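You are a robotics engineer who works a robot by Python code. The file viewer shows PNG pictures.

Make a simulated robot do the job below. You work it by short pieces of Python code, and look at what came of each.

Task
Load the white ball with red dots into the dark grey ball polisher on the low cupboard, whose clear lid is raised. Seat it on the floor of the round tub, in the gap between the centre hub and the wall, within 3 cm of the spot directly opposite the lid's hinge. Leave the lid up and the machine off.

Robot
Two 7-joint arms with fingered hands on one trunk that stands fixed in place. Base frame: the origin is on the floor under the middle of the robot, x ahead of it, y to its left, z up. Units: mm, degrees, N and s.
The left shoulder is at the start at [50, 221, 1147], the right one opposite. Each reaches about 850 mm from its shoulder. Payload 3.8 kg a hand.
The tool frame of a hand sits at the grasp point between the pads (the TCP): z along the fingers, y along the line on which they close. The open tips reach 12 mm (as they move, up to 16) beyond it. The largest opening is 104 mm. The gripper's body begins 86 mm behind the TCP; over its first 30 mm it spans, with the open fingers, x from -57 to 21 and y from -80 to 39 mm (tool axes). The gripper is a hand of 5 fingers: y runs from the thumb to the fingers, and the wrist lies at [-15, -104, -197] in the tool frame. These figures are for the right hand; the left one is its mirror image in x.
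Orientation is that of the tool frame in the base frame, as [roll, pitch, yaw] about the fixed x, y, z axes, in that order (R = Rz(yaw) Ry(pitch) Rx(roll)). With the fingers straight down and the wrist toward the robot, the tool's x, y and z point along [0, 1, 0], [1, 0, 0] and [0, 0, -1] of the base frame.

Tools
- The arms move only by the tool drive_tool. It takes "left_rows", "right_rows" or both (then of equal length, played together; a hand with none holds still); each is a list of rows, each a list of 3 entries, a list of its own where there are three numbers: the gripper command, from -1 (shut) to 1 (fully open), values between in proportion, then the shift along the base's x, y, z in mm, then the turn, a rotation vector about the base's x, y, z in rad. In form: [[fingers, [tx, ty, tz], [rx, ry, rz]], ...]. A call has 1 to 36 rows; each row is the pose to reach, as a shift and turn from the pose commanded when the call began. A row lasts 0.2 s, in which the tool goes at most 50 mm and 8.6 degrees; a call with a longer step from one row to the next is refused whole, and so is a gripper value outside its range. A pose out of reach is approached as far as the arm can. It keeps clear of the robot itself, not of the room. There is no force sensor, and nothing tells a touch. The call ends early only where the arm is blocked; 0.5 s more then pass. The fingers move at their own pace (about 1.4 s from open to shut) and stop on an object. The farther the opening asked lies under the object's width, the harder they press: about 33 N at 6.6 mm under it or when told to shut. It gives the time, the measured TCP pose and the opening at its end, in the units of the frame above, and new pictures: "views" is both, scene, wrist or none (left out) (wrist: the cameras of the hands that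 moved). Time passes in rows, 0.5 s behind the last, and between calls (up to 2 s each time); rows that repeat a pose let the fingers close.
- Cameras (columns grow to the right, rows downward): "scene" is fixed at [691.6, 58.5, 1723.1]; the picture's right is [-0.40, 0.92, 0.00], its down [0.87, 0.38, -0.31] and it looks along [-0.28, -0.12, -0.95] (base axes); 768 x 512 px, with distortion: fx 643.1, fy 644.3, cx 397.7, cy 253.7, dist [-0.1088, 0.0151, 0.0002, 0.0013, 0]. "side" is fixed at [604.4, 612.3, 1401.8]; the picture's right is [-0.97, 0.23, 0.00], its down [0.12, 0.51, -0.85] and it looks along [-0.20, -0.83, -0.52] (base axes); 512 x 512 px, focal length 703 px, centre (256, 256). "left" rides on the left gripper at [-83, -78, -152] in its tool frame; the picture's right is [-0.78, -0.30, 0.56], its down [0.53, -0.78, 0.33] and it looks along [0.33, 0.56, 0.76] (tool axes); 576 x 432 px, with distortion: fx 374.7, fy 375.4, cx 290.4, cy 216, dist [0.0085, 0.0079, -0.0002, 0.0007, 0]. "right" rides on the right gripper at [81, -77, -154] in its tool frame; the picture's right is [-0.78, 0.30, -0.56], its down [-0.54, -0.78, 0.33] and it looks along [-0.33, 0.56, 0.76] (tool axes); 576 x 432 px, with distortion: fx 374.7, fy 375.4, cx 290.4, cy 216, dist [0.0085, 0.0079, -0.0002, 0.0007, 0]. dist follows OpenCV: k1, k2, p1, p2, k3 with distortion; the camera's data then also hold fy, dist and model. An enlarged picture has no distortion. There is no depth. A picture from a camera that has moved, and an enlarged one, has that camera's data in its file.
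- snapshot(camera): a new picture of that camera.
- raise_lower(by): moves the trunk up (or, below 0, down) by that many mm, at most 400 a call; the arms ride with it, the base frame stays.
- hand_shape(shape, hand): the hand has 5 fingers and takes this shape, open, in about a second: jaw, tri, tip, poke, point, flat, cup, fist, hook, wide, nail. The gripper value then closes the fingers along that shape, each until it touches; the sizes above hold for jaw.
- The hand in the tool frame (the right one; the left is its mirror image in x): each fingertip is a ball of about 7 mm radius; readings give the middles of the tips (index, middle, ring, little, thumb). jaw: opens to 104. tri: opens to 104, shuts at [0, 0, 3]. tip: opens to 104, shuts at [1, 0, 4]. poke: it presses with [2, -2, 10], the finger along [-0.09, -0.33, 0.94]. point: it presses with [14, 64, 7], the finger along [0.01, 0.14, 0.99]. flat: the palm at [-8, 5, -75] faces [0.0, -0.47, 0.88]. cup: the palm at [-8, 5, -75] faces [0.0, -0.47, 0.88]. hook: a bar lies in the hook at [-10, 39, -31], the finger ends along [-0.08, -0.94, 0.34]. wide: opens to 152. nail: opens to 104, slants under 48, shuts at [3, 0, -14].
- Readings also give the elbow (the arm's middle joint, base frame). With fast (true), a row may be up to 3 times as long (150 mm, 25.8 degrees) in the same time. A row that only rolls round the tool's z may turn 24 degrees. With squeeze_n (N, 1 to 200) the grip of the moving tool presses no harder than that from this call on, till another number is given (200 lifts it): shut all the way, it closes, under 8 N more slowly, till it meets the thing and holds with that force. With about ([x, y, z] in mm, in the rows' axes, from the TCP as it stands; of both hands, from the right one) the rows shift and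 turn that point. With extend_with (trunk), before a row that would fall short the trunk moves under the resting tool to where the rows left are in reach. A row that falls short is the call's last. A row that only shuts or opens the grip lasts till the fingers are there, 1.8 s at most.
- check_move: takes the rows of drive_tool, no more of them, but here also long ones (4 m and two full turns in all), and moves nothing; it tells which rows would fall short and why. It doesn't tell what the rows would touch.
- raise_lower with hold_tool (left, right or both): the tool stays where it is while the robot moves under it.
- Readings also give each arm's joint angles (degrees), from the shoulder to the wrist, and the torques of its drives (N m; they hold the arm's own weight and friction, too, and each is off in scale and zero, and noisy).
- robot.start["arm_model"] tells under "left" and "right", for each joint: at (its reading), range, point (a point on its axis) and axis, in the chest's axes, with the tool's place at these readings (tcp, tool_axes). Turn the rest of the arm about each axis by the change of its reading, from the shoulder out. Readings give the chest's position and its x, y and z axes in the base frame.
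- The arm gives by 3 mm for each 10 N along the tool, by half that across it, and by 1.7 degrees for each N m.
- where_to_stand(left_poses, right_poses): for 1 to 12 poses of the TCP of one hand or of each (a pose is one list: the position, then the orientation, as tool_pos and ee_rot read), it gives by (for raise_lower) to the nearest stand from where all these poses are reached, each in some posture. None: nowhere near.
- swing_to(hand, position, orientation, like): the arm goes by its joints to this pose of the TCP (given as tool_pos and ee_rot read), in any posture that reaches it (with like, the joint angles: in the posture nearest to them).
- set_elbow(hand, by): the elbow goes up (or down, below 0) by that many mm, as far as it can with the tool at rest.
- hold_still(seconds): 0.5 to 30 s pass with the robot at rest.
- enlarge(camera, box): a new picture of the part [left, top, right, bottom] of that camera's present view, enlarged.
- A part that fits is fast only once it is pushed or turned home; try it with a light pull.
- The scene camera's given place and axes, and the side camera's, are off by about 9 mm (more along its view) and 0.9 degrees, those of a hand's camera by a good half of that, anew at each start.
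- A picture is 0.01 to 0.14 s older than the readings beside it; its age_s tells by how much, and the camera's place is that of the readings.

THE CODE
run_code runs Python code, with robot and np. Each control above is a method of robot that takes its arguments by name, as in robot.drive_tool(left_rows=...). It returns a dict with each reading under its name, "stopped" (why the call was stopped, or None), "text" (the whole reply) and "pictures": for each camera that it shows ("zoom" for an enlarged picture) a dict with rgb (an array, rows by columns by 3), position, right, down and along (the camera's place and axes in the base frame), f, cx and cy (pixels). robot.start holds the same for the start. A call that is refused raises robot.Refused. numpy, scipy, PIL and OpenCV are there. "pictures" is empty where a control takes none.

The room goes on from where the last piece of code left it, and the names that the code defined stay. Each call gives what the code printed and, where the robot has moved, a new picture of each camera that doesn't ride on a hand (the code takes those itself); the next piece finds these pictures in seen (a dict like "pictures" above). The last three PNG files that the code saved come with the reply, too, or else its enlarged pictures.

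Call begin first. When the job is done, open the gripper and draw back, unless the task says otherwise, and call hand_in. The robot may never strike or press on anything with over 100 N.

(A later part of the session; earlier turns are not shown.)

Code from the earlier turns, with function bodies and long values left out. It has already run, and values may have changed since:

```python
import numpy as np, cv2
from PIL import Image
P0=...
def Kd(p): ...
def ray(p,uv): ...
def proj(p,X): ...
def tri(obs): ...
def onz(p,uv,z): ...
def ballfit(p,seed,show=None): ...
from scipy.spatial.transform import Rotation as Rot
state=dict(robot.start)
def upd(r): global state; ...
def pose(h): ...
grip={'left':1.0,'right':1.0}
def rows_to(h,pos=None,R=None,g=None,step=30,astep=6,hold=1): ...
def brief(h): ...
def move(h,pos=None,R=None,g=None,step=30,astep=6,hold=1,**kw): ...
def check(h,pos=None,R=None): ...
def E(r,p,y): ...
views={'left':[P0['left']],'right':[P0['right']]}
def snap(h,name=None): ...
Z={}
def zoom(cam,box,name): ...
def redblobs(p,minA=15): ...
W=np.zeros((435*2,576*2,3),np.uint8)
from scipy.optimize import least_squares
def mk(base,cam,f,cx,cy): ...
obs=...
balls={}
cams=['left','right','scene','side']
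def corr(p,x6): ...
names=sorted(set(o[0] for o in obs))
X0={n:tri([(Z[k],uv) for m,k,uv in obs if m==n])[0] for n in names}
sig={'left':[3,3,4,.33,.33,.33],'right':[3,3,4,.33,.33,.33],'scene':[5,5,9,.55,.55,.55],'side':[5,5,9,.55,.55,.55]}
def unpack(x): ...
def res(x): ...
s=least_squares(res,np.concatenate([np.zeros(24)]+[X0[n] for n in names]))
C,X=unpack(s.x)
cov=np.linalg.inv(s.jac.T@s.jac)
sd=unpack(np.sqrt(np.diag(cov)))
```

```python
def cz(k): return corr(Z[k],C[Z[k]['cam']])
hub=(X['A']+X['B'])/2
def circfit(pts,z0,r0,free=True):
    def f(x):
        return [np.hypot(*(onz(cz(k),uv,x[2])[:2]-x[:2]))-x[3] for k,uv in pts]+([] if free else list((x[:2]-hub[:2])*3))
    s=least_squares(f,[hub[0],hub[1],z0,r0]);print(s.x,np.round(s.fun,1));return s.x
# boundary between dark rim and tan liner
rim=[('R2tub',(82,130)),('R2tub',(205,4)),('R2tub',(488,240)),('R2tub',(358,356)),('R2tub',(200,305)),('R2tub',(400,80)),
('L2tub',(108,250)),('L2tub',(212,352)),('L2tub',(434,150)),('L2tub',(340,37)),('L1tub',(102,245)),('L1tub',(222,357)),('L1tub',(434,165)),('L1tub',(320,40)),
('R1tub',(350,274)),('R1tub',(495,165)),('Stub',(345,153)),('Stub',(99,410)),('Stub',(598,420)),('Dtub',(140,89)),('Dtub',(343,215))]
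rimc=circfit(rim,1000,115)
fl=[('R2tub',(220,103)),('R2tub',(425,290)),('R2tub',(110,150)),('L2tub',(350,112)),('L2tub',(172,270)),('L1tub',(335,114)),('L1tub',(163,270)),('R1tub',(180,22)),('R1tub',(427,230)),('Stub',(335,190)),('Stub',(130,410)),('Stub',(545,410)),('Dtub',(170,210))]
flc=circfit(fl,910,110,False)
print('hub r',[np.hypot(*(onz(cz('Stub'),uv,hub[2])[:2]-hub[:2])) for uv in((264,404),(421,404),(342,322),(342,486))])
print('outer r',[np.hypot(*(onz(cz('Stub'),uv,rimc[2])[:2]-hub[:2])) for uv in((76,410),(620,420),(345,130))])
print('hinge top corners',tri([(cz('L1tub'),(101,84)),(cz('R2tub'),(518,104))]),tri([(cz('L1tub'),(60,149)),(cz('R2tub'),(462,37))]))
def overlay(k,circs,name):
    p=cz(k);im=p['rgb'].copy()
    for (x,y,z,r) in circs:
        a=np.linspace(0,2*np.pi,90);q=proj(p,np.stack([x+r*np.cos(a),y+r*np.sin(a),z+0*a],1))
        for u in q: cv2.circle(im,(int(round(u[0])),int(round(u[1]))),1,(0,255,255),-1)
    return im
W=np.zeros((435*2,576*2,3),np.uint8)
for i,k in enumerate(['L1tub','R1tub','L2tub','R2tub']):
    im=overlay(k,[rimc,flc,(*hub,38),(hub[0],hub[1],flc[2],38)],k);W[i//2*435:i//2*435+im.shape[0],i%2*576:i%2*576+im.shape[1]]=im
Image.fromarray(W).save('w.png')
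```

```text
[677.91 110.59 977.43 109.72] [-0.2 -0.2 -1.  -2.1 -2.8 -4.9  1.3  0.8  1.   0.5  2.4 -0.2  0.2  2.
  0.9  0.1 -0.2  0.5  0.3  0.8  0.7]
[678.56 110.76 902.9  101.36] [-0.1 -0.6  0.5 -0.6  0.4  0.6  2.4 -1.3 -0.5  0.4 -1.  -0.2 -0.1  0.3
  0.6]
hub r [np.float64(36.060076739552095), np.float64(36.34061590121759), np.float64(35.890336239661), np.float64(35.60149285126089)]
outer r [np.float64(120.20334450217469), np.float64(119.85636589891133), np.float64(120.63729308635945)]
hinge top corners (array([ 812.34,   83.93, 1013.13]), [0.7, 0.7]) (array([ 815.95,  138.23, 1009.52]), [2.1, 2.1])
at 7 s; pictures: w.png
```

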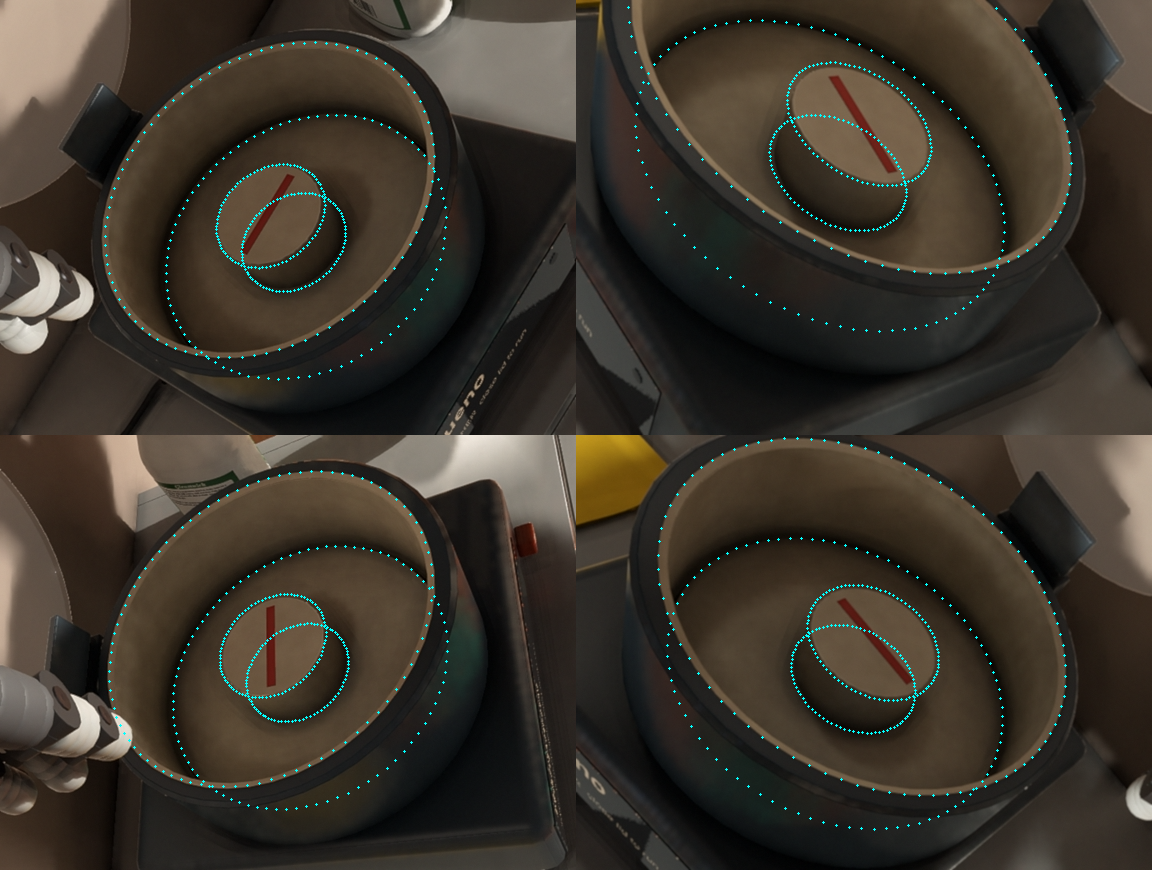

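```python
move('left',[470,340,1200],E(180,0,50))
for yaw in (150,165,180,195):
    r=robot.where_to_stand(right_poses=[[599,-186,824,180,0,yaw],[599,-186,1060,180,0,yaw],[610,110,1060,180,0,yaw],[610,110,931,180,0,yaw]])
    print(yaw,r['text'])
check('right',[520,-60,1150],E(180,0,180))
S=corr(P0['scene'],C['scene']);L1=corr(views['left'][1],C['left']);R0=corr(P0['right'],C['right']);R1=corr(views['right'][1],C['right']);R2=corr(views['right'][2],C['right']);L2=corr(views['left'][2],C['left']);D=corr(P0['side'],C['side'])
print('cupboard corner',tri([(S,(288,264)),(R0,(130,377)),(R1,(137,391)),(D,(210,294))]))
print('bottle base',[onz(p,uv,795) for p,uv in ((R0,(168,160)),(R1,(245,243)),(R2,(267,278)),(L1,(468,66)))])
print('bottle nozzle',tri([(S,(222,425)),(R0,(262,5))]))
print('table corner',tri([(S,(178,228)),(D,(188,250))]))
print('switch',tri([(R1,(78,201)),(R2,(98,288)),(L1,(541,167)),(L2,(495,102))]))
print('lid knob',tri([(L1,(176,24)),(L2,(110,95))]))
```

```text
left pos [469.8, 339.1, 1200.3] rot [-179.5, 0.1, 49.9] gap 103.5 elbow [195.0, 471.7, 1146.6] q [88.4, 63.5, -30.6, 91.9, 95.5, -104.9, -10.6] stopped None
150 by: -100.0
165 by: None
180 by: None
195 by: None
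right hand would fall short: row 6, 7, 8, 9, 10, 11, 12 (row 6: joint 7 at its end (1 is at the shoulder); short by 0.0 mm and 4.0 degrees; another posture of the arm reaches the last pose; with extend_with the robot looks for a place from which the rows are in reach)
right fingertips at the last pose, as now bent (base frame): [[515.0, -1.0, 1148.0], [532.0, 0.0, 1147.0], [549.0, 0.0, 1151.0], [564.0, -2.0, 1170.0], [521.0, -118.0, 1148.0]]
cupboard corner (array([ 483.06, -230.13,  789.23]), [1.6, 2.1, 1.2, 0.9])
bottle base [array([ 725.77, -144.28,  795.  ]), array([ 724.42, -145.69,  795.  ]), array([ 724.99, -141.49,  795.  ]), array([ 727.02, -149.06,  795.  ])]
bottle nozzle (array([ 727.66, -137.8 , 1052.2 ]), [0.0, 0.0])
table corner (array([ 486.58, -446.5 ,  735.38]), [0.3, 0.3])
switch (array([529.76,   6.57, 833.25]), [0.9, 1.5, 0.4, 0.3])
lid knob (array([ 873.18,  106.64, 1193.75]), [0.7, 0.7])
at 9 s; pictures: scene, side
```

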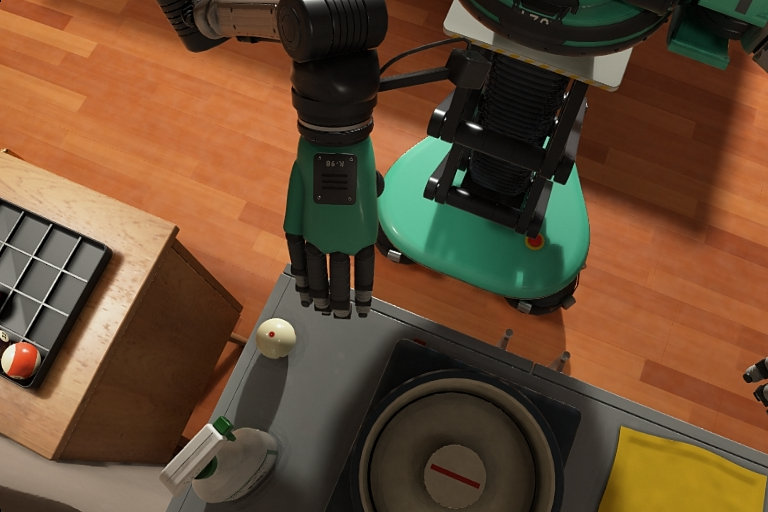

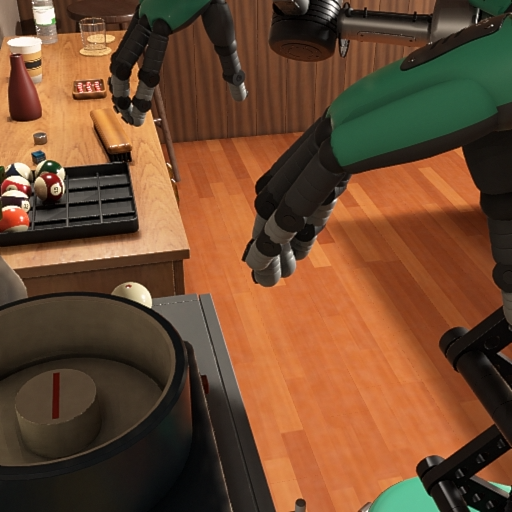

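```python
for yaw in (90,120,150,165,180,195):
    o=[]
    for ps in ([[599,-186,824]],[[599,-186,1030]],[[610,110,1030]],[[610,110,931]],[[610,110,1030],[610,110,931]]):
        o.append(robot.where_to_stand(right_poses=[p+[180,0,yaw] for p in ps])['by'])
    print('R',yaw,o)
for yaw in (90,60,30,15,0):
    o=[]
    for ps in ([[599,-186,824]],[[599,-186,1030]],[[610,110,1030]],[[610,110,931]],[[610,110,1030],[610,110,931]]):
        o.append(robot.where_to_stand(left_poses=[p+[180,0,yaw] for p in ps])['by'])
    print('L',yaw,o)
print(state['chest position'],state['chest axes'],state['trunk travel left (down, up)'])
```

```text
R 90 [0.0, 0.0, 0.0, -100.0, -100.0]
R 120 [0.0, 0.0, 0.0, -100.0, -100.0]
R 150 [-100.0, -100.0, -100.0, -100.0, -100.0]
R 165 [-100.0, -100.0, -100.0, -200.0, -100.0]
R 180 [-200.0, -100.0, None, -200.0, None]
R 195 [-200.0, -100.0, None, None, None]
L 90 [-100.0, None, 0.0, 0.0, 0.0]
L 60 [0.0, None, 0.0, 0.0, 0.0]
L 30 [None, None, -100.0, -100.0, -100.0]
L 15 [None, None, -100.0, -200.0, -100.0]
L 0 [None, None, -100.0, -200.0, -100.0]
[12.6, -0.1, 1149.9] [[0.9898, 0.0, -0.1426], [0.0, 1.0, -0.0001], [0.1426, 0.0001, 0.9898]] [-225.0, 231.0]
at 9 s; pictures: scene, side
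```

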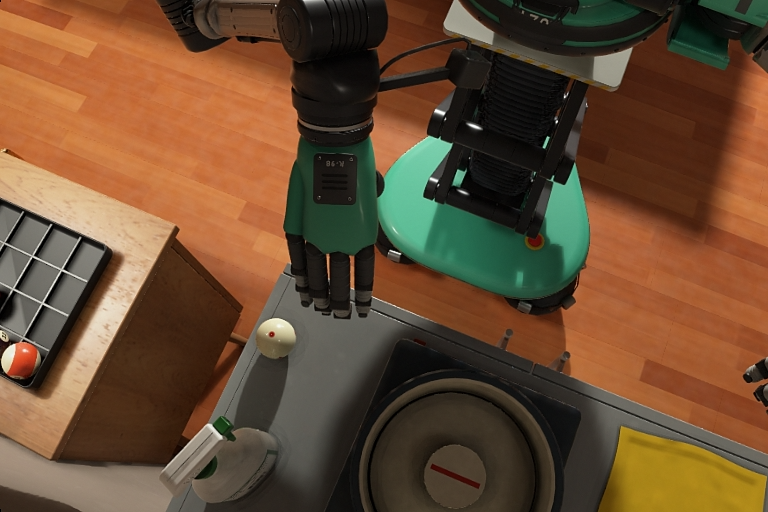

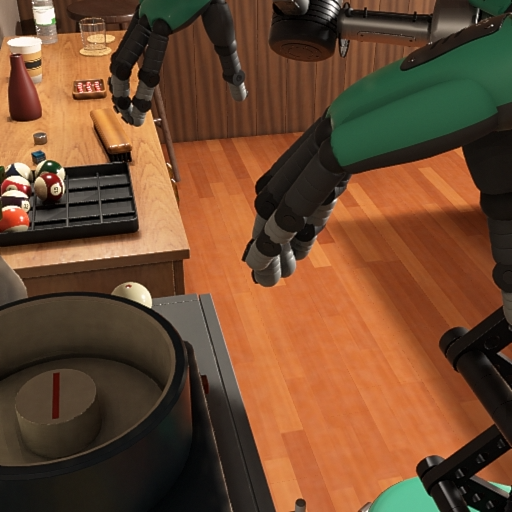

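```python
for sh in ('tip','tri'):
    r=upd(robot.hand_shape(shape=sh,hand='right'));grip['right']=1.0
    print(sh,state['right_finger_gap'],state['right_fingertips'])
    for g in (0.4,0.1):
        move('right',g=g,hold=3);print(g,state['right_finger_gap'],state['right_fingertips'])
    zoom('side',[70,0,290,160],'side_'+sh)
    zoom('scene',[240,100,450,340],'scene_'+sh)
    snap('right',sh+'.png')
W=np.zeros((1024,512+768,3),np.uint8)
for i,sh in enumerate(('tip','tri')):
    W[i*512:i*512+512,:512]=Z['side_'+sh]['rgb'];W[i*512:i*512+512,512:]=Z['scene_'+sh]['rgb']
Image.fromarray(W).save('w.png')
```

```text
tip 97.6 [[0.2, 58.1, 2.3], [-9.1, -2.7, -46.1], [-24.8, -7.1, -53.6], [-36.4, -9.1, -56.1], [-0.3, -59.1, 2.2]]
right pos [520.1, -61.6, 1150.2] rot [180.0, 0.3, 110.0] gap 74.0 elbow [317.9, -351.4, 1151.9] q [95.4, 30.7, -51.9, 101.1, -113.4, 99.9, -140.6] stopped None
0.4 74.0 [[0.8, 42.9, 3.8], [-8.7, -4.1, -47.0], [-25.5, -7.7, -54.6], [-35.6, -7.8, -61.1], [-0.2, -44.6, 3.3]]
right pos [520.1, -61.6, 1150.2] rot [180.0, 0.3, 110.0] gap 56.8 elbow [317.9, -351.4, 1151.9] q [95.4, 30.7, -51.9, 101.1, -113.4, 99.9, -140.6] stopped None
0.1 56.8 [[-0.1, 34.5, 4.1], [-8.7, -2.7, -46.8], [-25.5, -7.7, -54.6], [-37.5, -8.0, -61.4], [-0.5, -37.2, 3.2]]
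view right 3
tri 95.3 [[7.6, 57.5, 3.2], [-9.5, 55.9, 4.8], [-25.5, -7.7, -54.6], [-37.5, -8.0, -61.4], [-0.4, -60.3, 2.0]]
right pos [520.1, -61.6, 1150.2] rot [180.0, 0.3, 110.0] gap 75.2 elbow [317.9, -351.4, 1151.9] q [95.4, 30.7, -51.9, 101.1, -113.4, 99.9, -140.6] stopped None
0.4 75.2 [[8.8, 42.6, 3.8], [-8.9, 43.4, 3.3], [-25.5, -7.7, -54.6], [-35.6, -8.1, -63.0], [-0.2, -44.4, 3.1]]
right pos [520.1, -61.6, 1150.2] rot [180.0, 0.3, 110.0] gap 57.4 elbow [317.9, -351.4, 1151.9] q [95.4, 30.7, -51.9, 101.1, -113.4, 99.9, -140.6] stopped None
0.1 57.4 [[9.5, 36.0, 4.2], [-9.5, 36.6, 3.9], [-25.5, -7.7, -54.6], [-37.1, -7.9, -60.4], [0.1, -36.3, 3.5]]
view right 4
at 19 s; pictures: scene, side, scene_tri.png, tri.png, w.png
```

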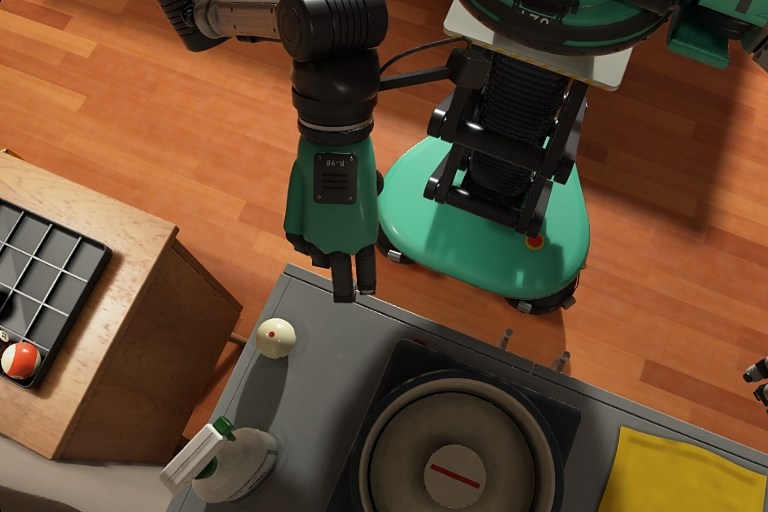

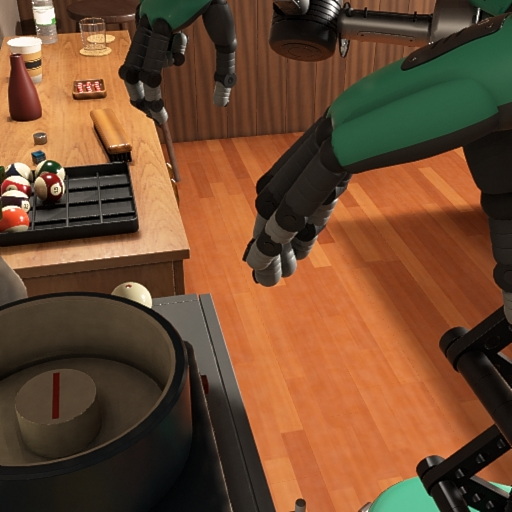

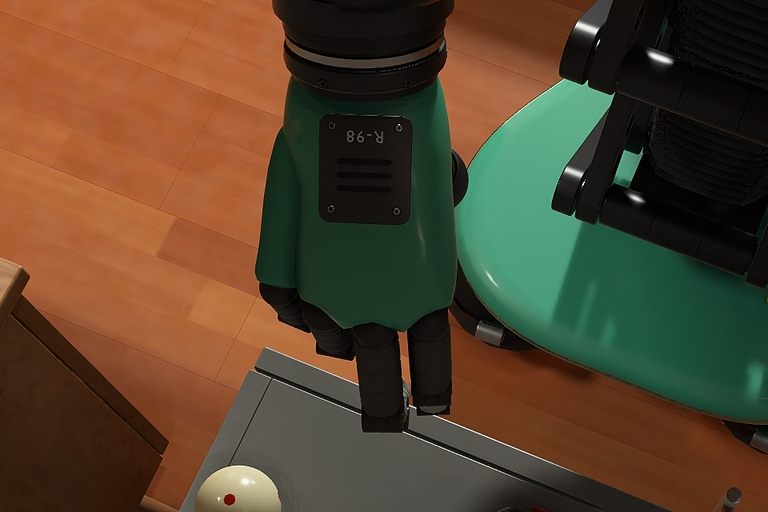

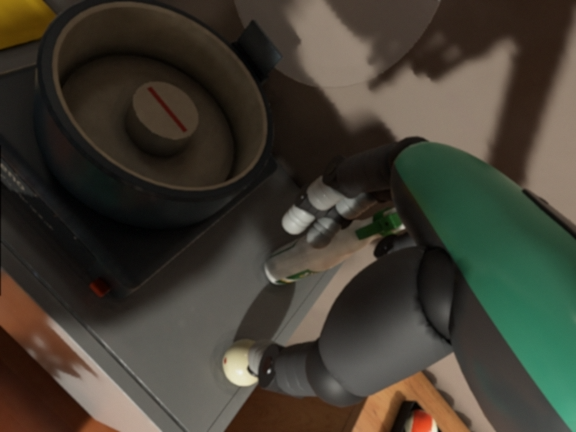

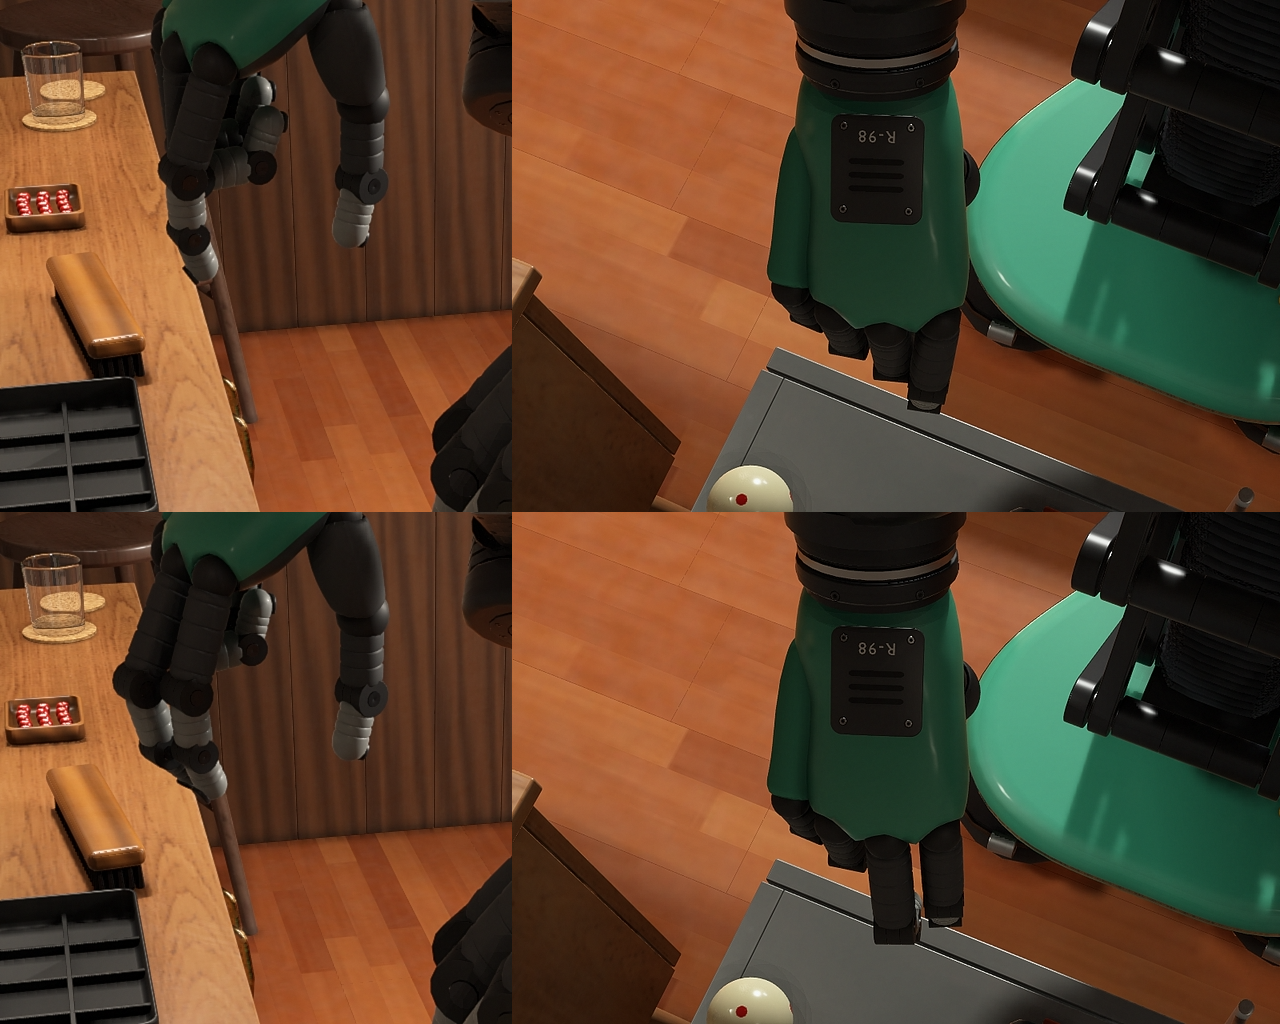

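```python
tp,tR=pose('right')
def toolplane(p,uv,xt):
    o,v=ray(p,uv);o=tR.inv().apply(o-tp);v=tR.inv().apply(v)
    return o+v*(xt-o[0])/v[0]
p=cz('side_tri')
for n,uv,xt in (('idx tip',(208,272),9.5),('idx dip',(200,241),9.5),('idx pip',(194,181),11),('idx mcp',(214,70),12),('mid pip',(137,172),-9.5),('mid dip',(156,238),-9.5),('th tip',(348,232),0),('th ip',(362,184),0),('th ip outer',(388,184),0),('th mcp',(362,105),0),('th mcp outer',(388,100),0),('ring',(254,140),-26)):
    print(n,toolplane(p,uv,xt))
print(proj(p,tp+tR.apply(np.array(state['right_fingertips']))))
im=cv2.resize(p['rgb'][0:320,90:410],None,fx=3,fy=3,interpolation=cv2.INTER_CUBIC)
im=(255*(im/255.)**0.6).astype(np.uint8)
for u in proj(p,tp+tR.apply(np.array(state['right_fingertips']))):
    cv2.circle(im,(int((u[0]-90)*3),int(u[1]*3)),4,(0,255,255),-1)
Image.fromarray(im).save('w.png')
```

```text
idx tip [ 9.5  37.77  5.52]
idx dip [ 9.5  40.32 -8.5 ]
idx pip [ 11.    41.61 -34.43]
idx mcp [ 12.    29.89 -77.02]
mid pip [ -9.5   57.15 -35.18]
mid dip [-9.5  51.53 -6.07]
th tip [  0.   -35.56   5.58]
th ip [  0.   -43.25 -14.75]
th ip outer [  0.   -56.58 -12.34]
th mcp [  0.   -44.07 -49.08]
th mcp outer [  0.   -57.09 -49.22]
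ring [-26.    -4.95 -33.73]
[[211.58 268.27]
 [190.22 253.87]
 [257.52  90.71]
 [244.51  70.58]
 [349.4  227.34]]
at 19 s; pictures: w.png
```

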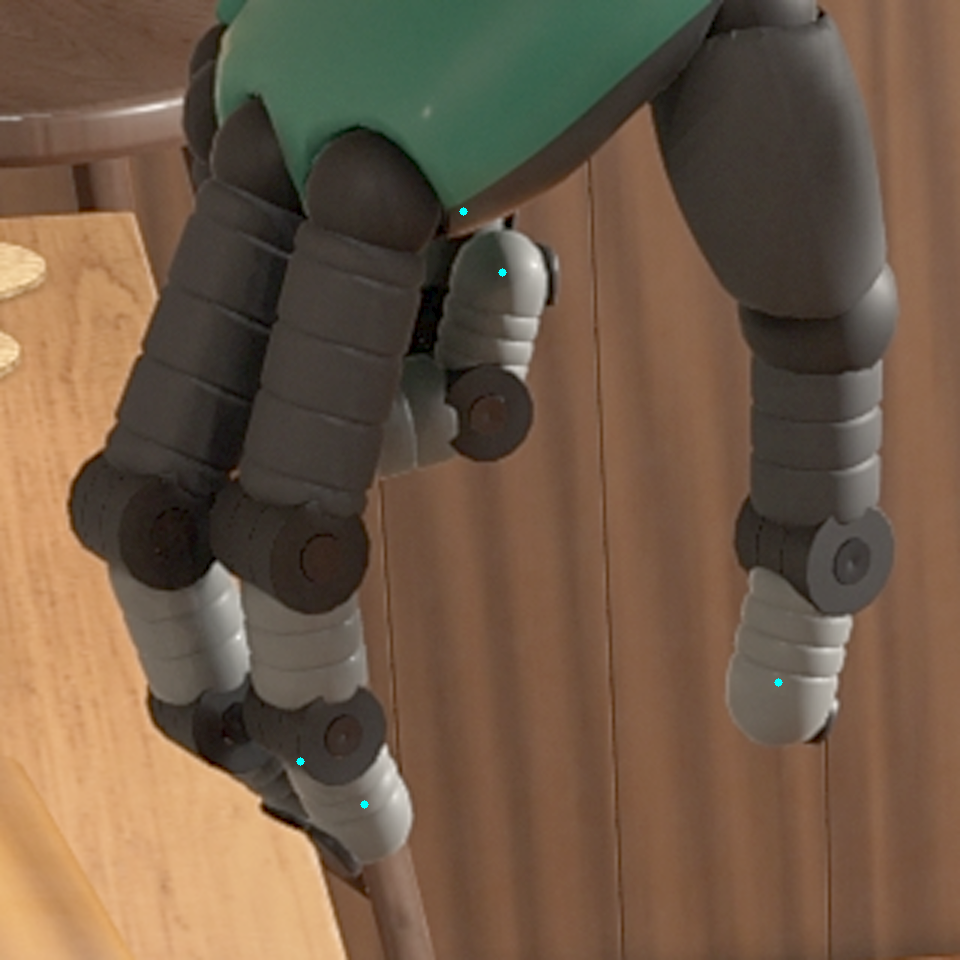

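```python
def handpts(extra=0):
    ch={'idx':[(9.5,36+extra,4,7.5),(9.5,41+extra,-9,9),(11,42+extra*.8,-34,10),(12,29,-77,11)],
        'mid':[(-9.5,36.5+extra,4,7.5),(-9.5,50+extra,-7,9),(-9.5,57+extra*.8,-35,10),(-9,35,-80,11)],
        'th':[(0,-36-extra,3.5,8.5),(2,-42-extra,-16,11.5),(3,-44-extra*.7,-49,13),(5,-40,-95,18)],
        'ring':[(-26,-5,-34,9),(-27,22,-36,10)],'lit':[(-39,-5,-42,9),(-44,18,-48,10)]}
    out={}
    for k,c in ch.items():
        c=np.array(c,float);out[k]=np.concatenate([np.linspace(c[i],c[i+1],8) for i in range(len(c)-1)])
    return out
HC=np.array([678.4,110.6]);RW=104.;RH=36.;ZR=977.;ZH=945.;ZF=903.
def clear(pos,Rr,extra=0):
    o={}
    for k,c in handpts(extra).items():
        w=np.array(pos)+Rr.apply(c[:,:3]);r=np.hypot(*(w[:,:2]-HC).T)
        dw=np.hypot(np.maximum(RW-r,0),np.maximum(w[:,2]-ZR,0))-c[:,3]
        dh=np.hypot(np.maximum(r-RH,0),np.maximum(w[:,2]-ZH,0))-c[:,3]
        o[k]=(round(dw.min(),1),round(dh.min(),1))
    return {k:(float(a),float(b)) for k,(a,b) in o.items()}
for dy in (0,10):
  for yaw in (150,160,165,170,180):
    phi=np.arcsin(dy/69)
    pos=[HC[0]-69*np.cos(phi),HC[1]+dy,928]
    print(dy,yaw,clear(pos,E(180,0,yaw),4))
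```

```text
0 150 {'idx': (22.4, 25.0), 'mid': (37.6, 7.1), 'th': (-11.7, 51.0), 'ring': (43.0, 8.9), 'lit': (50.4, 17.3)}
0 160 {'idx': (15.1, 32.4), 'mid': (27.7, 14.4), 'th': (-6.8, 46.3), 'ring': (46.8, 9.0), 'lit': (56.5, 16.1)}
0 165 {'idx': (11.7, 35.8), 'mid': (22.9, 18.0), 'th': (-4.0, 43.8), 'ring': (48.4, 9.2), 'lit': (59.1, 16.0)}
0 170 {'idx': (8.3, 38.9), 'mid': (18.2, 21.5), 'th': (-1.1, 41.1), 'ring': (49.7, 9.4), 'lit': (61.4, 16.0)}
0 180 {'idx': (2.1, 44.6), 'mid': (9.4, 28.5), 'th': (5.1, 35.3), 'ring': (46.6, 9.5), 'lit': (63.2, 16.0)}
10 150 {'idx': (16.3, 31.2), 'mid': (29.3, 13.2), 'th': (-7.6, 47.1), 'ring': (46.2, 9.0), 'lit': (55.5, 16.2)}
10 160 {'idx': (9.4, 37.9), 'mid': (19.8, 20.4), 'th': (-2.1, 42.0), 'ring': (49.3, 9.3), 'lit': (60.7, 16.0)}
10 165 {'idx': (6.2, 40.8), 'mid': (15.2, 23.9), 'th': (0.9, 39.2), 'ring': (50.2, 9.5), 'lit': (62.7, 16.0)}
10 170 {'idx': (3.1, 43.7), 'mid': (10.8, 27.3), 'th': (4.0, 36.3), 'ring': (47.5, 9.5), 'lit': (64.2, 16.0)}
10 180 {'idx': (-2.6, 49.0), 'mid': (2.4, 34.0), 'th': (10.8, 30.1), 'ring': (41.8, 9.2), 'lit': (56.9, 16.0)}
at 19 s; pictures: none, as the robot has not moved
```

```python
move('right',[470,-150,1110],E(180,0,110),g=0.6)
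move('left',[440,360,1110],E(180,0,60))
chest=[(state['chest position'],state['chest axes'],state['trunk travel left (down, up)'])]
for by in (-70,-70):
    r=upd(robot.raise_lower(by=by,hold_tool='both'));brief('right');brief('left')
    chest.append((state['chest position'],state['chest axes'],state['trunk travel left (down, up)']))
    if r['stopped']: break
for c in chest: print(c)
```

```text
right pos [469.7, -149.0, 1110.9] rot [179.6, -0.4, 110.0] gap 84.1 elbow [252.2, -438.1, 1114.9] q [83.3, 50.9, -43.1, 119.5, -107.0, 97.0, -142.2] stopped None
left pos [442.7, 360.6, 1108.4] rot [179.7, -0.2, 59.9] gap 103.5 elbow [74.0, 513.1, 1162.2] q [63.7, 90.4, -28.9, 110.6, 105.0, -77.8, -7.0] stopped None
right pos [471.3, -149.0, 1111.2] rot [179.9, -0.2, 110.0] gap 84.1 elbow [298.2, -412.5, 1070.6] q [98.3, 45.0, -38.5, 114.7, -101.4, 108.5, -140.9] stopped None
left pos [441.8, 361.6, 1110.1] rot [179.7, -0.1, 59.8] gap 103.5 elbow [140.6, 508.4, 1071.0] q [80.4, 80.5, -21.5, 106.0, 102.4, -97.3, -1.9] stopped None
right pos [471.1, -149.0, 1111.1] rot [179.9, -0.2, 110.0] gap 84.1 elbow [332.3, -400.2, 1049.9] q [121.0, 41.3, -40.7, 106.0, -93.4, 115.2, -139.0] stopped None
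left pos [442.2, 361.7, 1109.6] rot [179.7, 0.0, 59.9] gap 103.5 elbow [226.5, 485.8, 1013.0] q [110.1, 69.1, -26.4, 97.1, 99.5, -115.3, 3.0] stopped None
([9.9, 0.1, 1153.4], [[0.9902, 0.0, -0.1397], [0.0, 1.0, -0.0001], [0.1397, 0.0001, 0.9902]], [-225.0, 231.0])
([37.8, -0.1, 1078.3], [[0.9724, 0.0, -0.2335], [0.0, 1.0, 0.0], [0.2335, 0.0, 0.9724]], [-155.0, 301.0])
([70.5, -0.4, 998.8], [[0.9382, 0.0, -0.3461], [0.0, 1.0, 0.0], [0.3461, 0.0, 0.9382]], [-85.0, 371.0])
at 25 s; pictures: scene, side
```

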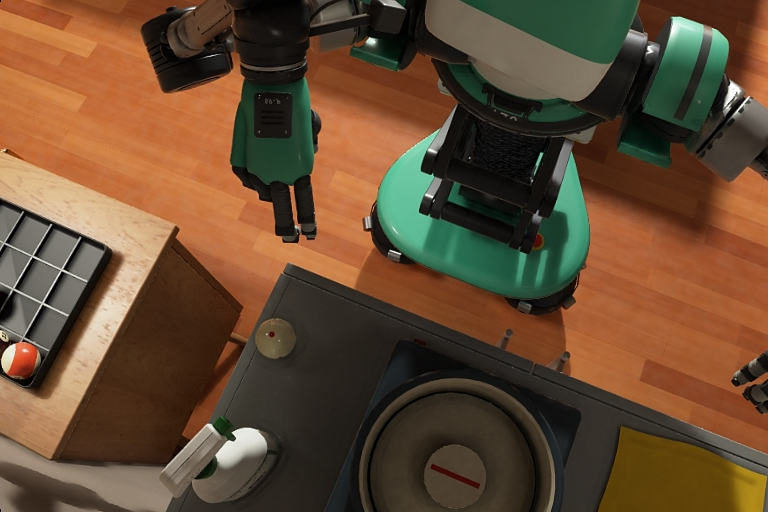

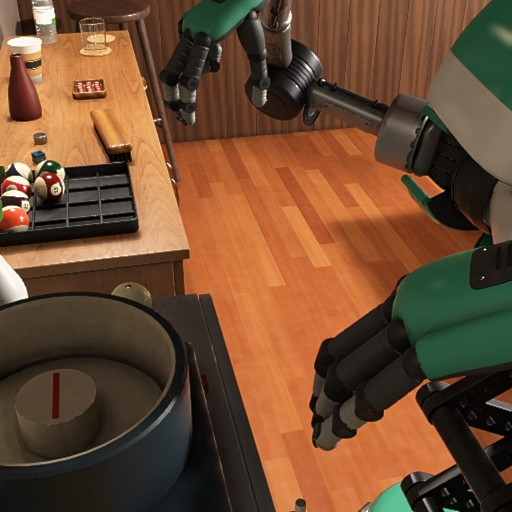

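```python
AM=robot.start['arm_model']
def fk(h,q,ch=None):
    m=AM[h];cp,ca=(state['chest position'],state['chest axes']) if ch is None else ch[:2]
    Rm=np.eye(3);t=np.zeros(3);pts=[]
    for i in range(7):
        a=np.array(m['axis'][i]);a=a/np.linalg.norm(a);p=np.array(m['point'][i])
        pts.append(Rm@p+t)
        Ri=Rot.from_rotvec(a*np.radians(q[i]-m['at'][i])).as_matrix()
        t=Rm@(p-Ri@p)+t;Rm=Rm@Ri
    A=np.array(ca).T
    return A@(Rm@np.array(m['tcp'])+t)+cp,A@Rm@np.array(m['tool_axes']).T,[A@p+cp for p in pts]
p_,R_,pts=fk('right',state['right_joint angles']);print(p_,Rot.from_matrix(R_).as_euler('xyz',degrees=True),pts[3])
def ik(h,pos,Rr,q0,ch=None,w=0.02):
    rg=np.array(AM[h]['range']);mid=rg.mean(1);half=(rg[:,1]-rg[:,0])/2
    def f(q):
        p,Rm,_=fk(h,q,ch)
        return np.concatenate([p-pos,200*(Rot.from_matrix(Rm)*Rr.inv()).as_rotvec(),w*((q-mid)/half)**5*30,(q-q0)*0.001])
    s=least_squares(f,np.clip(q0,rg[:,0]+.01,rg[:,1]-.01),bounds=(rg[:,0],rg[:,1]),max_nfev=60)
    return s.x,np.linalg.norm(s.fun[:6])
def chest_at(down):
    d=[0,70,140];x=np.polyval(np.polyfit(d,[c[0][0] for c in chest],2),down);z=np.polyval(np.polyfit(d,[c[0][2] for c in chest],2),down)
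    a=np.polyval(np.polyfit(d,[np.arcsin(c[1][2][0]) for c in chest],2),down)
    return [x,0,z],[[np.cos(a),0,-np.sin(a)],[0,1,0],[np.sin(a),0,np.cos(a)]]
np.set_printoptions(precision=1,suppress=True,linewidth=150)
for down in (100,140,180,220):
    ch=chest_at(down);print('down',down,np.round(ch[0]))
    for pos in ([610,112,928],[610,112,1025]):
        for q0 in ([110,20,-60,40,-90,100,-160],[110,20,-60,40,-90,100,160],[110,20,-60,40,90,-100,0]):
            q,e=ik('right',np.array(pos),E(180,0,176),np.array(q0,float),ch);print(pos,q,round(e,1),fk('right',q,ch)[2][3])
```

```text
[ 470.42 -149.62 1112.01] [179.77  -0.22 109.98] [ 331.6  -399.74 1050.67]
down 100 [  51.    0. 1045.]
[610, 112, 928] [ 122.9   17.9  -98.6   89.1  -90.    45.1 -172. ] 91.5 [ 365.4 -282.8 1112.2]
[610, 112, 928] [114.6   4.7 -87.1  52.5 -62.3  68.8 139.4] 0.0 [ 379.5 -215.8 1078. ]
[610, 112, 928] [107.7   3.5 -73.4  52.4 103.4 -74.6 -38.3] 0.0 [ 382.2 -210.7 1050.1]
[610, 112, 1025] [ 120.5   16.6  -80.8   83.8  -90.    61.5 -172. ] 101.3 [ 367.5 -276.3 1109.7]
[610, 112, 1025] [126.6  -1.9 -92.1  38.2 -49.4  77.2 136. ] 0.0 [ 362.3 -181.8 1134.3]
[610, 112, 1025] [119.8  -2.9 -73.4  38.  110.8 -82.6 -40.9] 0.0 [ 369.5 -178.2 1110.1]
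down 140 [ 70.   0. 999.]
[610, 112, 928] [ 124.1   18.4  -86.7   89.   -90.    56.5 -172. ] 89.5 [ 385.4 -285.5 1055.3]
[610, 112, 928] [128.3   6.2 -95.   55.9 -51.   67.8 141. ] 0.0 [ 387.6 -223.3 1073.7]
[610, 112, 928] [116.3   4.8 -72.4  55.8 105.4 -77.4 -33.9] 0.0 [ 398.6 -217.5 1025. ]
[610, 112, 1025] [ 123.3   14.5  -70.6   81.5  -90.    71.  -172. ] 99.2 [ 387.7 -267.3 1060.3]
[610, 112, 1025] [135.   -2.4 -89.4  37.2 -49.3  81.4 138.8] 0.0 [ 371.5 -179.3 1107. ]
[610, 112, 1025] [128.8  -3.5 -72.2  37.  112.7 -86.2 -38.4] 0.0 [ 379.5 -175.3 1086.3]
down 180 [ 91.   0. 951.]
[610, 112, 928] [ 125.9   16.9  -74.9   87.5  -90.    67.6 -172. ] 86.5 [ 408.1 -278.8  998.6]
[610, 112, 928] [134.8   6.8 -88.1  57.2 -54.9  73.2 146. ] 0.0 [ 402.6 -226.6 1037.1]
[610, 112, 928] [125.4   5.  -70.7  57.1 107.3 -80.9 -30.1] 0.0 [ 413.8 -218.9  999.4]
[610, 112, 1025] [ 127.9   11.4  -61.4   78.1  -90.    79.5 -172. ] 96.7 [ 407.9 -253.3 1015.4]
[610, 112, 1025] [143.4  -4.9 -84.9  32.3 -50.7  87.1 140.7] 0.0 [ 379.  -167.  1076.2]
[610, 112, 1025] [138.9  -6.  -70.1  32.1 113.8 -90.7 -37.2] 0.0 [ 385.5 -163.1 1062.3]
down 220 [114.   0. 903.]
[610, 112, 928] [ 129.5   13.7  -64.    84.6  -90.    77.8 -172. ] 82.6 [ 431.7 -264.2  946.5]
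[610, 112, 928] [137.6   5.  -72.8  56.2 -66.4  82.8 152.1] 0.0 [ 424.5 -218.6  982.6]
[610, 112, 928] [134.8   4.  -67.4  56.1 108.2 -85.3 -27. ] 0.0 [ 428.1 -214.2  971.7]
[610, 112, 1025] [ 134.5    7.7  -53.3   73.7  -90.    86.7 -172. ] 94.5 [ 426.3 -236.7  976.1]
[610, 112, 1025] [153.4 -13.  -77.6  16.4 -55.2  96.2 138.8] 0.0 [ 375.6 -127.2 1043.4]
[610, 112, 1025] [151.7 -13.9 -66.   15.7 112.9 -97.8 -40.8] 0.1 [ 376.1 -124.6 1041.1]
at 25 s; pictures: none, as the robot has not moved
```

```python
for down in (140,180):
    ch=chest_at(down);print('down',down)
    q0=np.array([100,30,-50,80,100,-90,0.])
    for pos,yaw in (([480,-250,1000],150),([599,-186,920],150),([599,-186,822],150),([599,-186,822],176),([580,-150,1020],160),([580,0,1020],170),([610,112,1020],176),([610,112,928],176)):
        q,e=ik('right',np.array(pos),E(180,0,yaw),q0,ch);q0=q;pp=fk('right',q,ch)[2];print('R',pos,yaw,q,round(e,1),pp[3],pp[5])
    q0=np.array([100,30,-50,80,100,-90,0.])
    for pos,yaw in (([599,-186,920],70),([599,-186,822],70),([540,-100,1020],60),([610,112,1020],4),([610,112,928],4)):
        q,e=ik('left',np.array(pos),E(180,0,yaw),q0,ch);q0=q;pp=fk('left',q,ch)[2];print('L',pos,yaw,q,round(e,1),pp[3],pp[5])
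for z in (928,970,1000,1015,1025):
    print(z,[robot.where_to_stand(right_poses=[[610,112,z,180,0,yaw]])['by'] for yaw in (168,172,176,180)])
```

```text
down 140
R [480, -250, 1000] 150 [112.   73.  -54.9 107.7 115.8 -89.5 -17.1] 0.0 [ 215.9 -493.2 1005.7] [ 440.8 -347.9 1197.4]
R [599, -186, 920] 150 [111.   54.9 -69.4  91.7 105.1 -76.9 -22. ] 0.0 [ 298.1 -444.2  998.2] [ 559.8 -283.9 1117.4]
R [599, -186, 822] 150 [ 97.1  57.7 -67.7  96.5  99.  -67.7 -24.6] 0.0 [ 284.8 -453.3  955.5] [ 559.8 -283.9 1019.4]
R [599, -186, 822] 176 [100.1  50.5 -69.8  82.7 112.2 -79.9 -55.4] 0.0 [ 313.7 -428.6  959. ] [ 606.7 -291.2 1019.3]
R [580, -150, 1020] 160 [123.7  45.5 -69.8  81.8 113.8 -87.7 -25.7] 0.0 [ 323.8 -409.8 1047.6] [ 558.4 -253.2 1217.4]
R [580, 0, 1020] 170 [124.9  24.2 -71.5  72.3 112.8 -83.9 -25. ] 0.0 [ 374.1 -315.4 1064.7] [ 576.6 -105.4 1217.4]
R [610, 112, 1020] 176 [128.4  -2.7 -72.9  38.5 113.  -85.4 -38. ] 0.0 [ 381.  -179.1 1083.9] [ 617.7    6.8 1217.4]
R [610, 112, 928] 176 [116.9   5.  -73.6  55.8 106.6 -76.9 -34. ] 0.0 [ 398.2 -218.2 1027.4] [ 617.6    6.8 1125.4]
L [599, -186, 920] 70 [126.1  -5.1 -86.8  66.6  74.1 -75.5  54.9] 0.0 [ 384.5  165.6 1065.9] [ 506.  -136.2 1117.2]
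L [599, -186, 822] 70 [114.5  -3.4 -89.3  72.3  62.3 -71.7  60.5] 0.0 [ 396.7  174.3 1007.3] [ 506.  -136.2 1019.2]
L [540, -100, 1020] 60 [133.7  13.9 -78.   87.   85.6 -82.4  46.6] 0.0 [ 371.7  263.4 1106.4] [ 457.1  -34.8 1217.2]
L [610, 112, 1020] 4 [127.1  32.1 -76.   62.8 121.5 -92.  -45.4] 0.0 [ 357.   352.2 1068.2] [ 617.7  217.2 1217.3]
L [610, 112, 928] 4 [115.4  38.2 -74.   74.8 116.1 -84.  -45.7] 0.0 [ 353.   379.5 1015.7] [ 617.7  217.2 1125.3]
down 180
R [480, -250, 1000] 150 [124.7  70.2 -54.9 104.3 118.6 -95.8 -13.3] 0.0 [ 244.4 -487.6  973. ] [ 440.7 -347.9 1197.4]
R [599, -186, 920] 150 [122.1  55.3 -69.6  92.1 108.4 -81.3 -19. ] 0.0 [ 313.7 -445.3  969.7] [ 559.8 -283.9 1117.4]
R [599, -186, 822] 150 [108.4  60.  -68.6  99.9 102.6 -71.6 -21. ] 0.0 [ 297.4 -460.3  927.4] [ 559.8 -283.9 1019.4]
R [599, -186, 822] 176 [110.9  53.1 -71.1  86.8 115.8 -82.5 -50.9] 0.0 [ 325.3 -437.9  931.8] [ 606.7 -291.2 1019.3]
R [580, -150, 1020] 160 [133.7  43.7 -68.6  79.1 116.  -92.6 -23.1] 0.0 [ 341.4 -403.1 1020.3] [ 558.3 -253.2 1217.4]
R [580, 0, 1020] 170 [134.1  22.5 -69.   69.7 114.6 -88.5 -22.5] 0.0 [ 388.3 -307.5 1038.1] [ 576.6 -105.4 1217.4]
R [610, 112, 1020] 176 [138.2  -4.9 -70.6  34.3 114.1 -89.9 -36.5] 0.0 [ 388.1 -168.4 1059.3] [ 617.6    6.8 1217.4]
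R [610, 112, 928] 176 [125.9   5.2 -71.6  57.1 108.2 -80.4 -30.3] 0.0 [ 413.4 -219.6 1001.3] [ 617.6    6.8 1125.4]
L [599, -186, 920] 70 [135.3  -5.4 -83.3  66.4  77.3 -80.2  54.3] 0.0 [ 395.7  164.3 1039.8] [ 506.  -136.2 1117.2]
L [599, -186, 822] 70 [125.4  -2.6 -88.   75.4  68.  -75.2  61.6] 0.0 [412.5 178.3 990.4] [ 506.  -136.2 1019.2]
L [540, -100, 1020] 60 [141.7  11.8 -73.2  83.1  88.  -88.2  45.3] 0.0 [ 383.4  253.  1075.1] [ 457.1  -34.8 1217.2]
L [610, 112, 1020] 4 [136.7  30.8 -75.   60.5 123.4 -96.4 -42.6] 0.0 [ 370.7  346.  1041.7] [ 617.7  217.2 1217.3]
L [610, 112, 928] 4 [125.2  38.7 -73.4  75.8 118.8 -87.6 -41.8] 0.0 [367.4 381.6 988.3] [ 617.7  217.2 1125.3]
928 [0.0, 0.0, 0.0, 0.0]
970 [0.0, 0.0, 0.0, None]
1000 [0.0, 0.0, None, None]
1015 [0.0, None, None, None]
1025 [None, None, None, None]
at 25 s; pictures: scene, side
```

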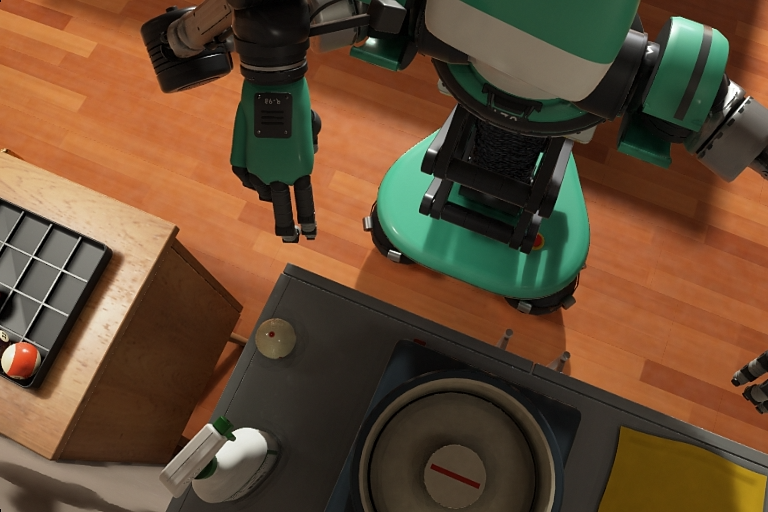

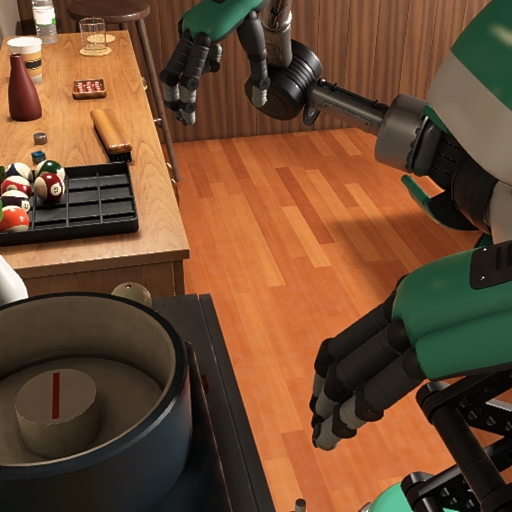

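```python
move('right',[430,-430,1030],E(180,0,115))
upd(robot.hand_shape(shape='tri',hand='left'));grip['left']=1.0
def pathrows(h,wps,g=None,step=30,astep=6,hold=1):
    p0,R0=pose(h);pa,Ra=p0,R0;rows=[];g=grip[h] if g is None else g
    for pb,Rb in wps:
        pb=np.array(pb,float);rv=(Rb*Ra.inv()).as_rotvec()
        n=max(1,int(np.ceil(np.linalg.norm(pb-pa)/step)),int(np.ceil(np.degrees(np.linalg.norm(rv))/astep)))
        for i in range(1,n+1):
            rows.append([float(g),(pa+(pb-pa)*i/n-p0).tolist(),(Rot.from_rotvec(rv*i/n)*Ra*R0.inv()).as_rotvec().tolist()])
        pa,Ra=pb,Rb
    return rows+[rows[-1]]*hold
wps=[([470,150,1050],E(180,0,65)),([520,-100,1020],E(180,0,70)),([599,-186,920],E(180,0,70)),([599,-186,820],E(180,0,70))]
print(robot.check_move(left_rows=pathrows('left',wps,hold=0))['text'])
print(len(pathrows('left',wps,hold=0)))
```

```text
right pos [438.1, -370.8, 1047.2] rot [-179.8, -0.3, 113.7] gap 84.1 elbow [210.2, -494.4, 954.4] q [78.8, 69.9, 1.8, 108.7, -86.0, 114.8, -172.6] stopped None
every row is in reach
left fingertips at the last pose, as now bent (base frame): [[652.0, -213.0, 817.0], [658.0, -197.0, 816.0], [601.0, -159.0, 873.0], [603.0, -147.0, 876.0], [544.0, -165.0, 817.0]]
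27
at 29 s; pictures: scene, side
```

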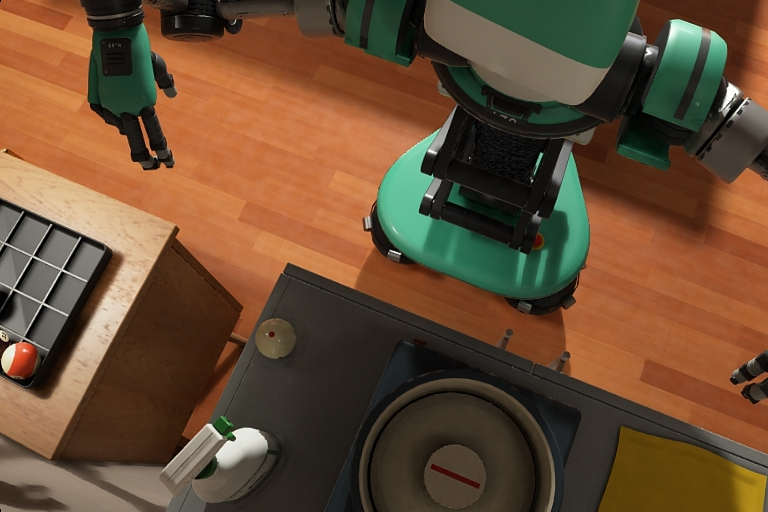

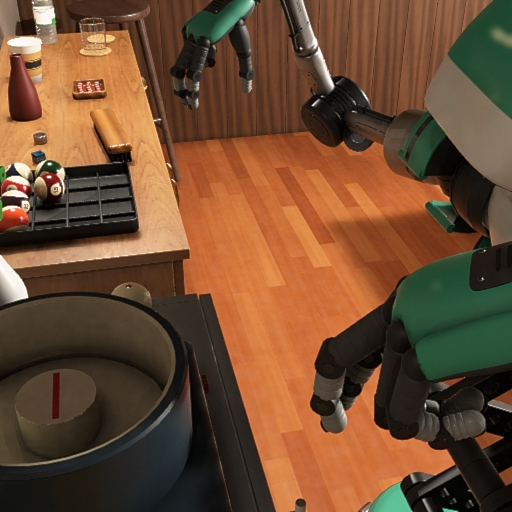

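```python
move('right',[438,-371,1030],E(180,0,85))
move('right',[420,-470,1000],E(180,0,80))
def path(h,wps,g=None,step=30,astep=6,hold=1,**kw):
    rows=pathrows(h,wps,g,step,astep,hold)
    if g is not None: grip[h]=g
    r=upd(robot.drive_tool(**{h+'_rows':rows},**kw));brief(h);return r
path('left',wps[:2])
snap('left','a.png')
```

```text
right pos [439.4, -369.2, 1030.5] rot [179.8, -0.3, 84.9] gap 84.1 elbow [151.1, -509.4, 987.0] q [76.8, 84.4, -6.0, 119.1, -90.7, 105.5, -145.9] stopped None
right pos [419.9, -472.1, 1000.9] rot [-179.9, -0.1, 80.2] gap 84.1 elbow [22.7, -494.2, 1047.4] q [85.8, 114.9, -34.0, 114.3, -77.0, 79.7, -161.6] stopped None
left pos [519.7, -98.8, 1020.5] rot [179.7, -0.2, 70.2] gap 102.2 elbow [384.2, 245.7, 1081.6] q [128.1, 10.5, -68.9, 90.7, 74.7, -95.7, 58.6] stopped None
view left 3
at 36 s; pictures: scene, side, a.png
```

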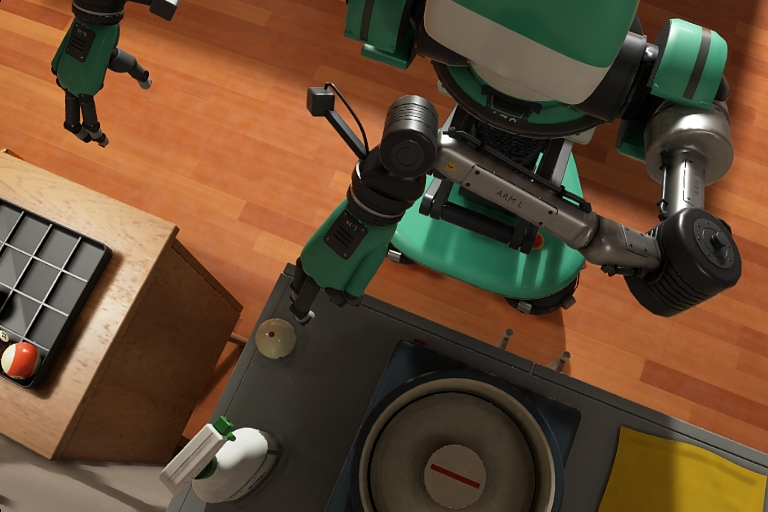

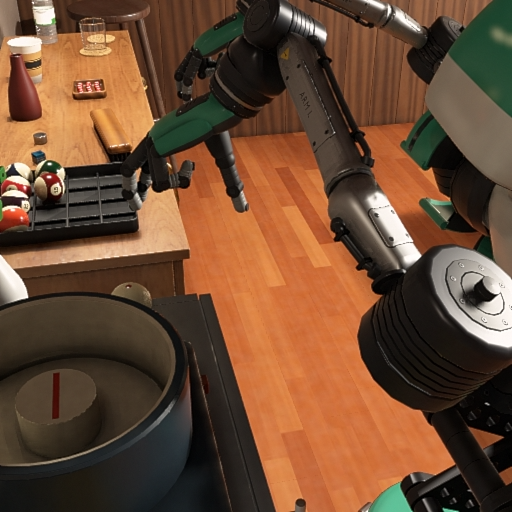

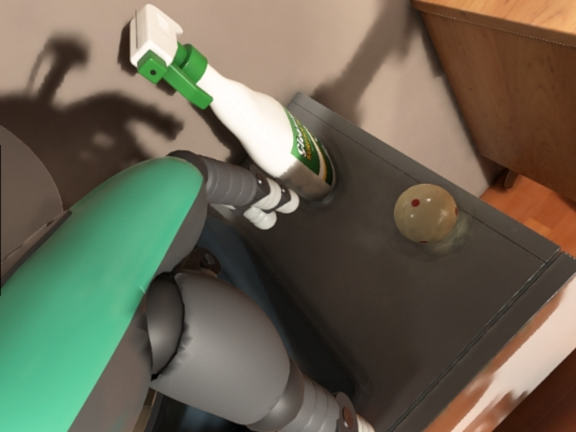

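```python
zoom('left',[380,170,480,255],'L3ball')
print(proj(cz('L3ball'),X['C']),proj(cz('L3ball'),X['T']),redblobs(Z['L3ball']))
L3=corr(views['left'][3],C['left'])
print('nozzle',tri([(L3,(152,70)),(S,(222,425))]))
path('left',[([595,-186,920],E(180,0,70))],step=20)
p=snap('left','a.png')
u=proj(corr(p,C['left']),X['C'])[0];print(u)
zoom('left',[int(u[0]-90),int(u[1]-68),int(u[0]+90),int(u[1]+68)],'L4ball')
print(proj(cz('L4ball'),X['C']),proj(cz('L4ball'),X['T']),redblobs(Z['L4ball']))
```

```text
[[269.7 192.3]] [[222.3 135.6]] [(1265, array([213.5, 167.5]), array([230. , 158.6]), array([196.9, 176.3])), (251, array([421.9, 211.7]), array([420.5, 195.1]), array([423.3, 228.2]))]
nozzle (array([ 726.6, -131.9, 1058.7]), [3.9, 3.9])
left pos [595.3, -185.9, 922.5] rot [-179.6, 0.0, 70.2] gap 102.2 elbow [385.1, 164.4, 1061.8] q [126.7, -5.1, -85.6, 67.1, 74.0, -77.0, 55.0] stopped None
view left 4
[379.3 312.3]
[[289.2 218.6]] [[233.3 198.5]] [(1120, array([223.7, 231.6]), array([225.6, 214.5]), array([221.7, 248.8])), (294, array([419.3, 263.6]), array([419.4, 247.4]), array([419.2, 279.8]))]
at 38 s; pictures: scene, side, L3ball.png, a.png, L4ball.png
```

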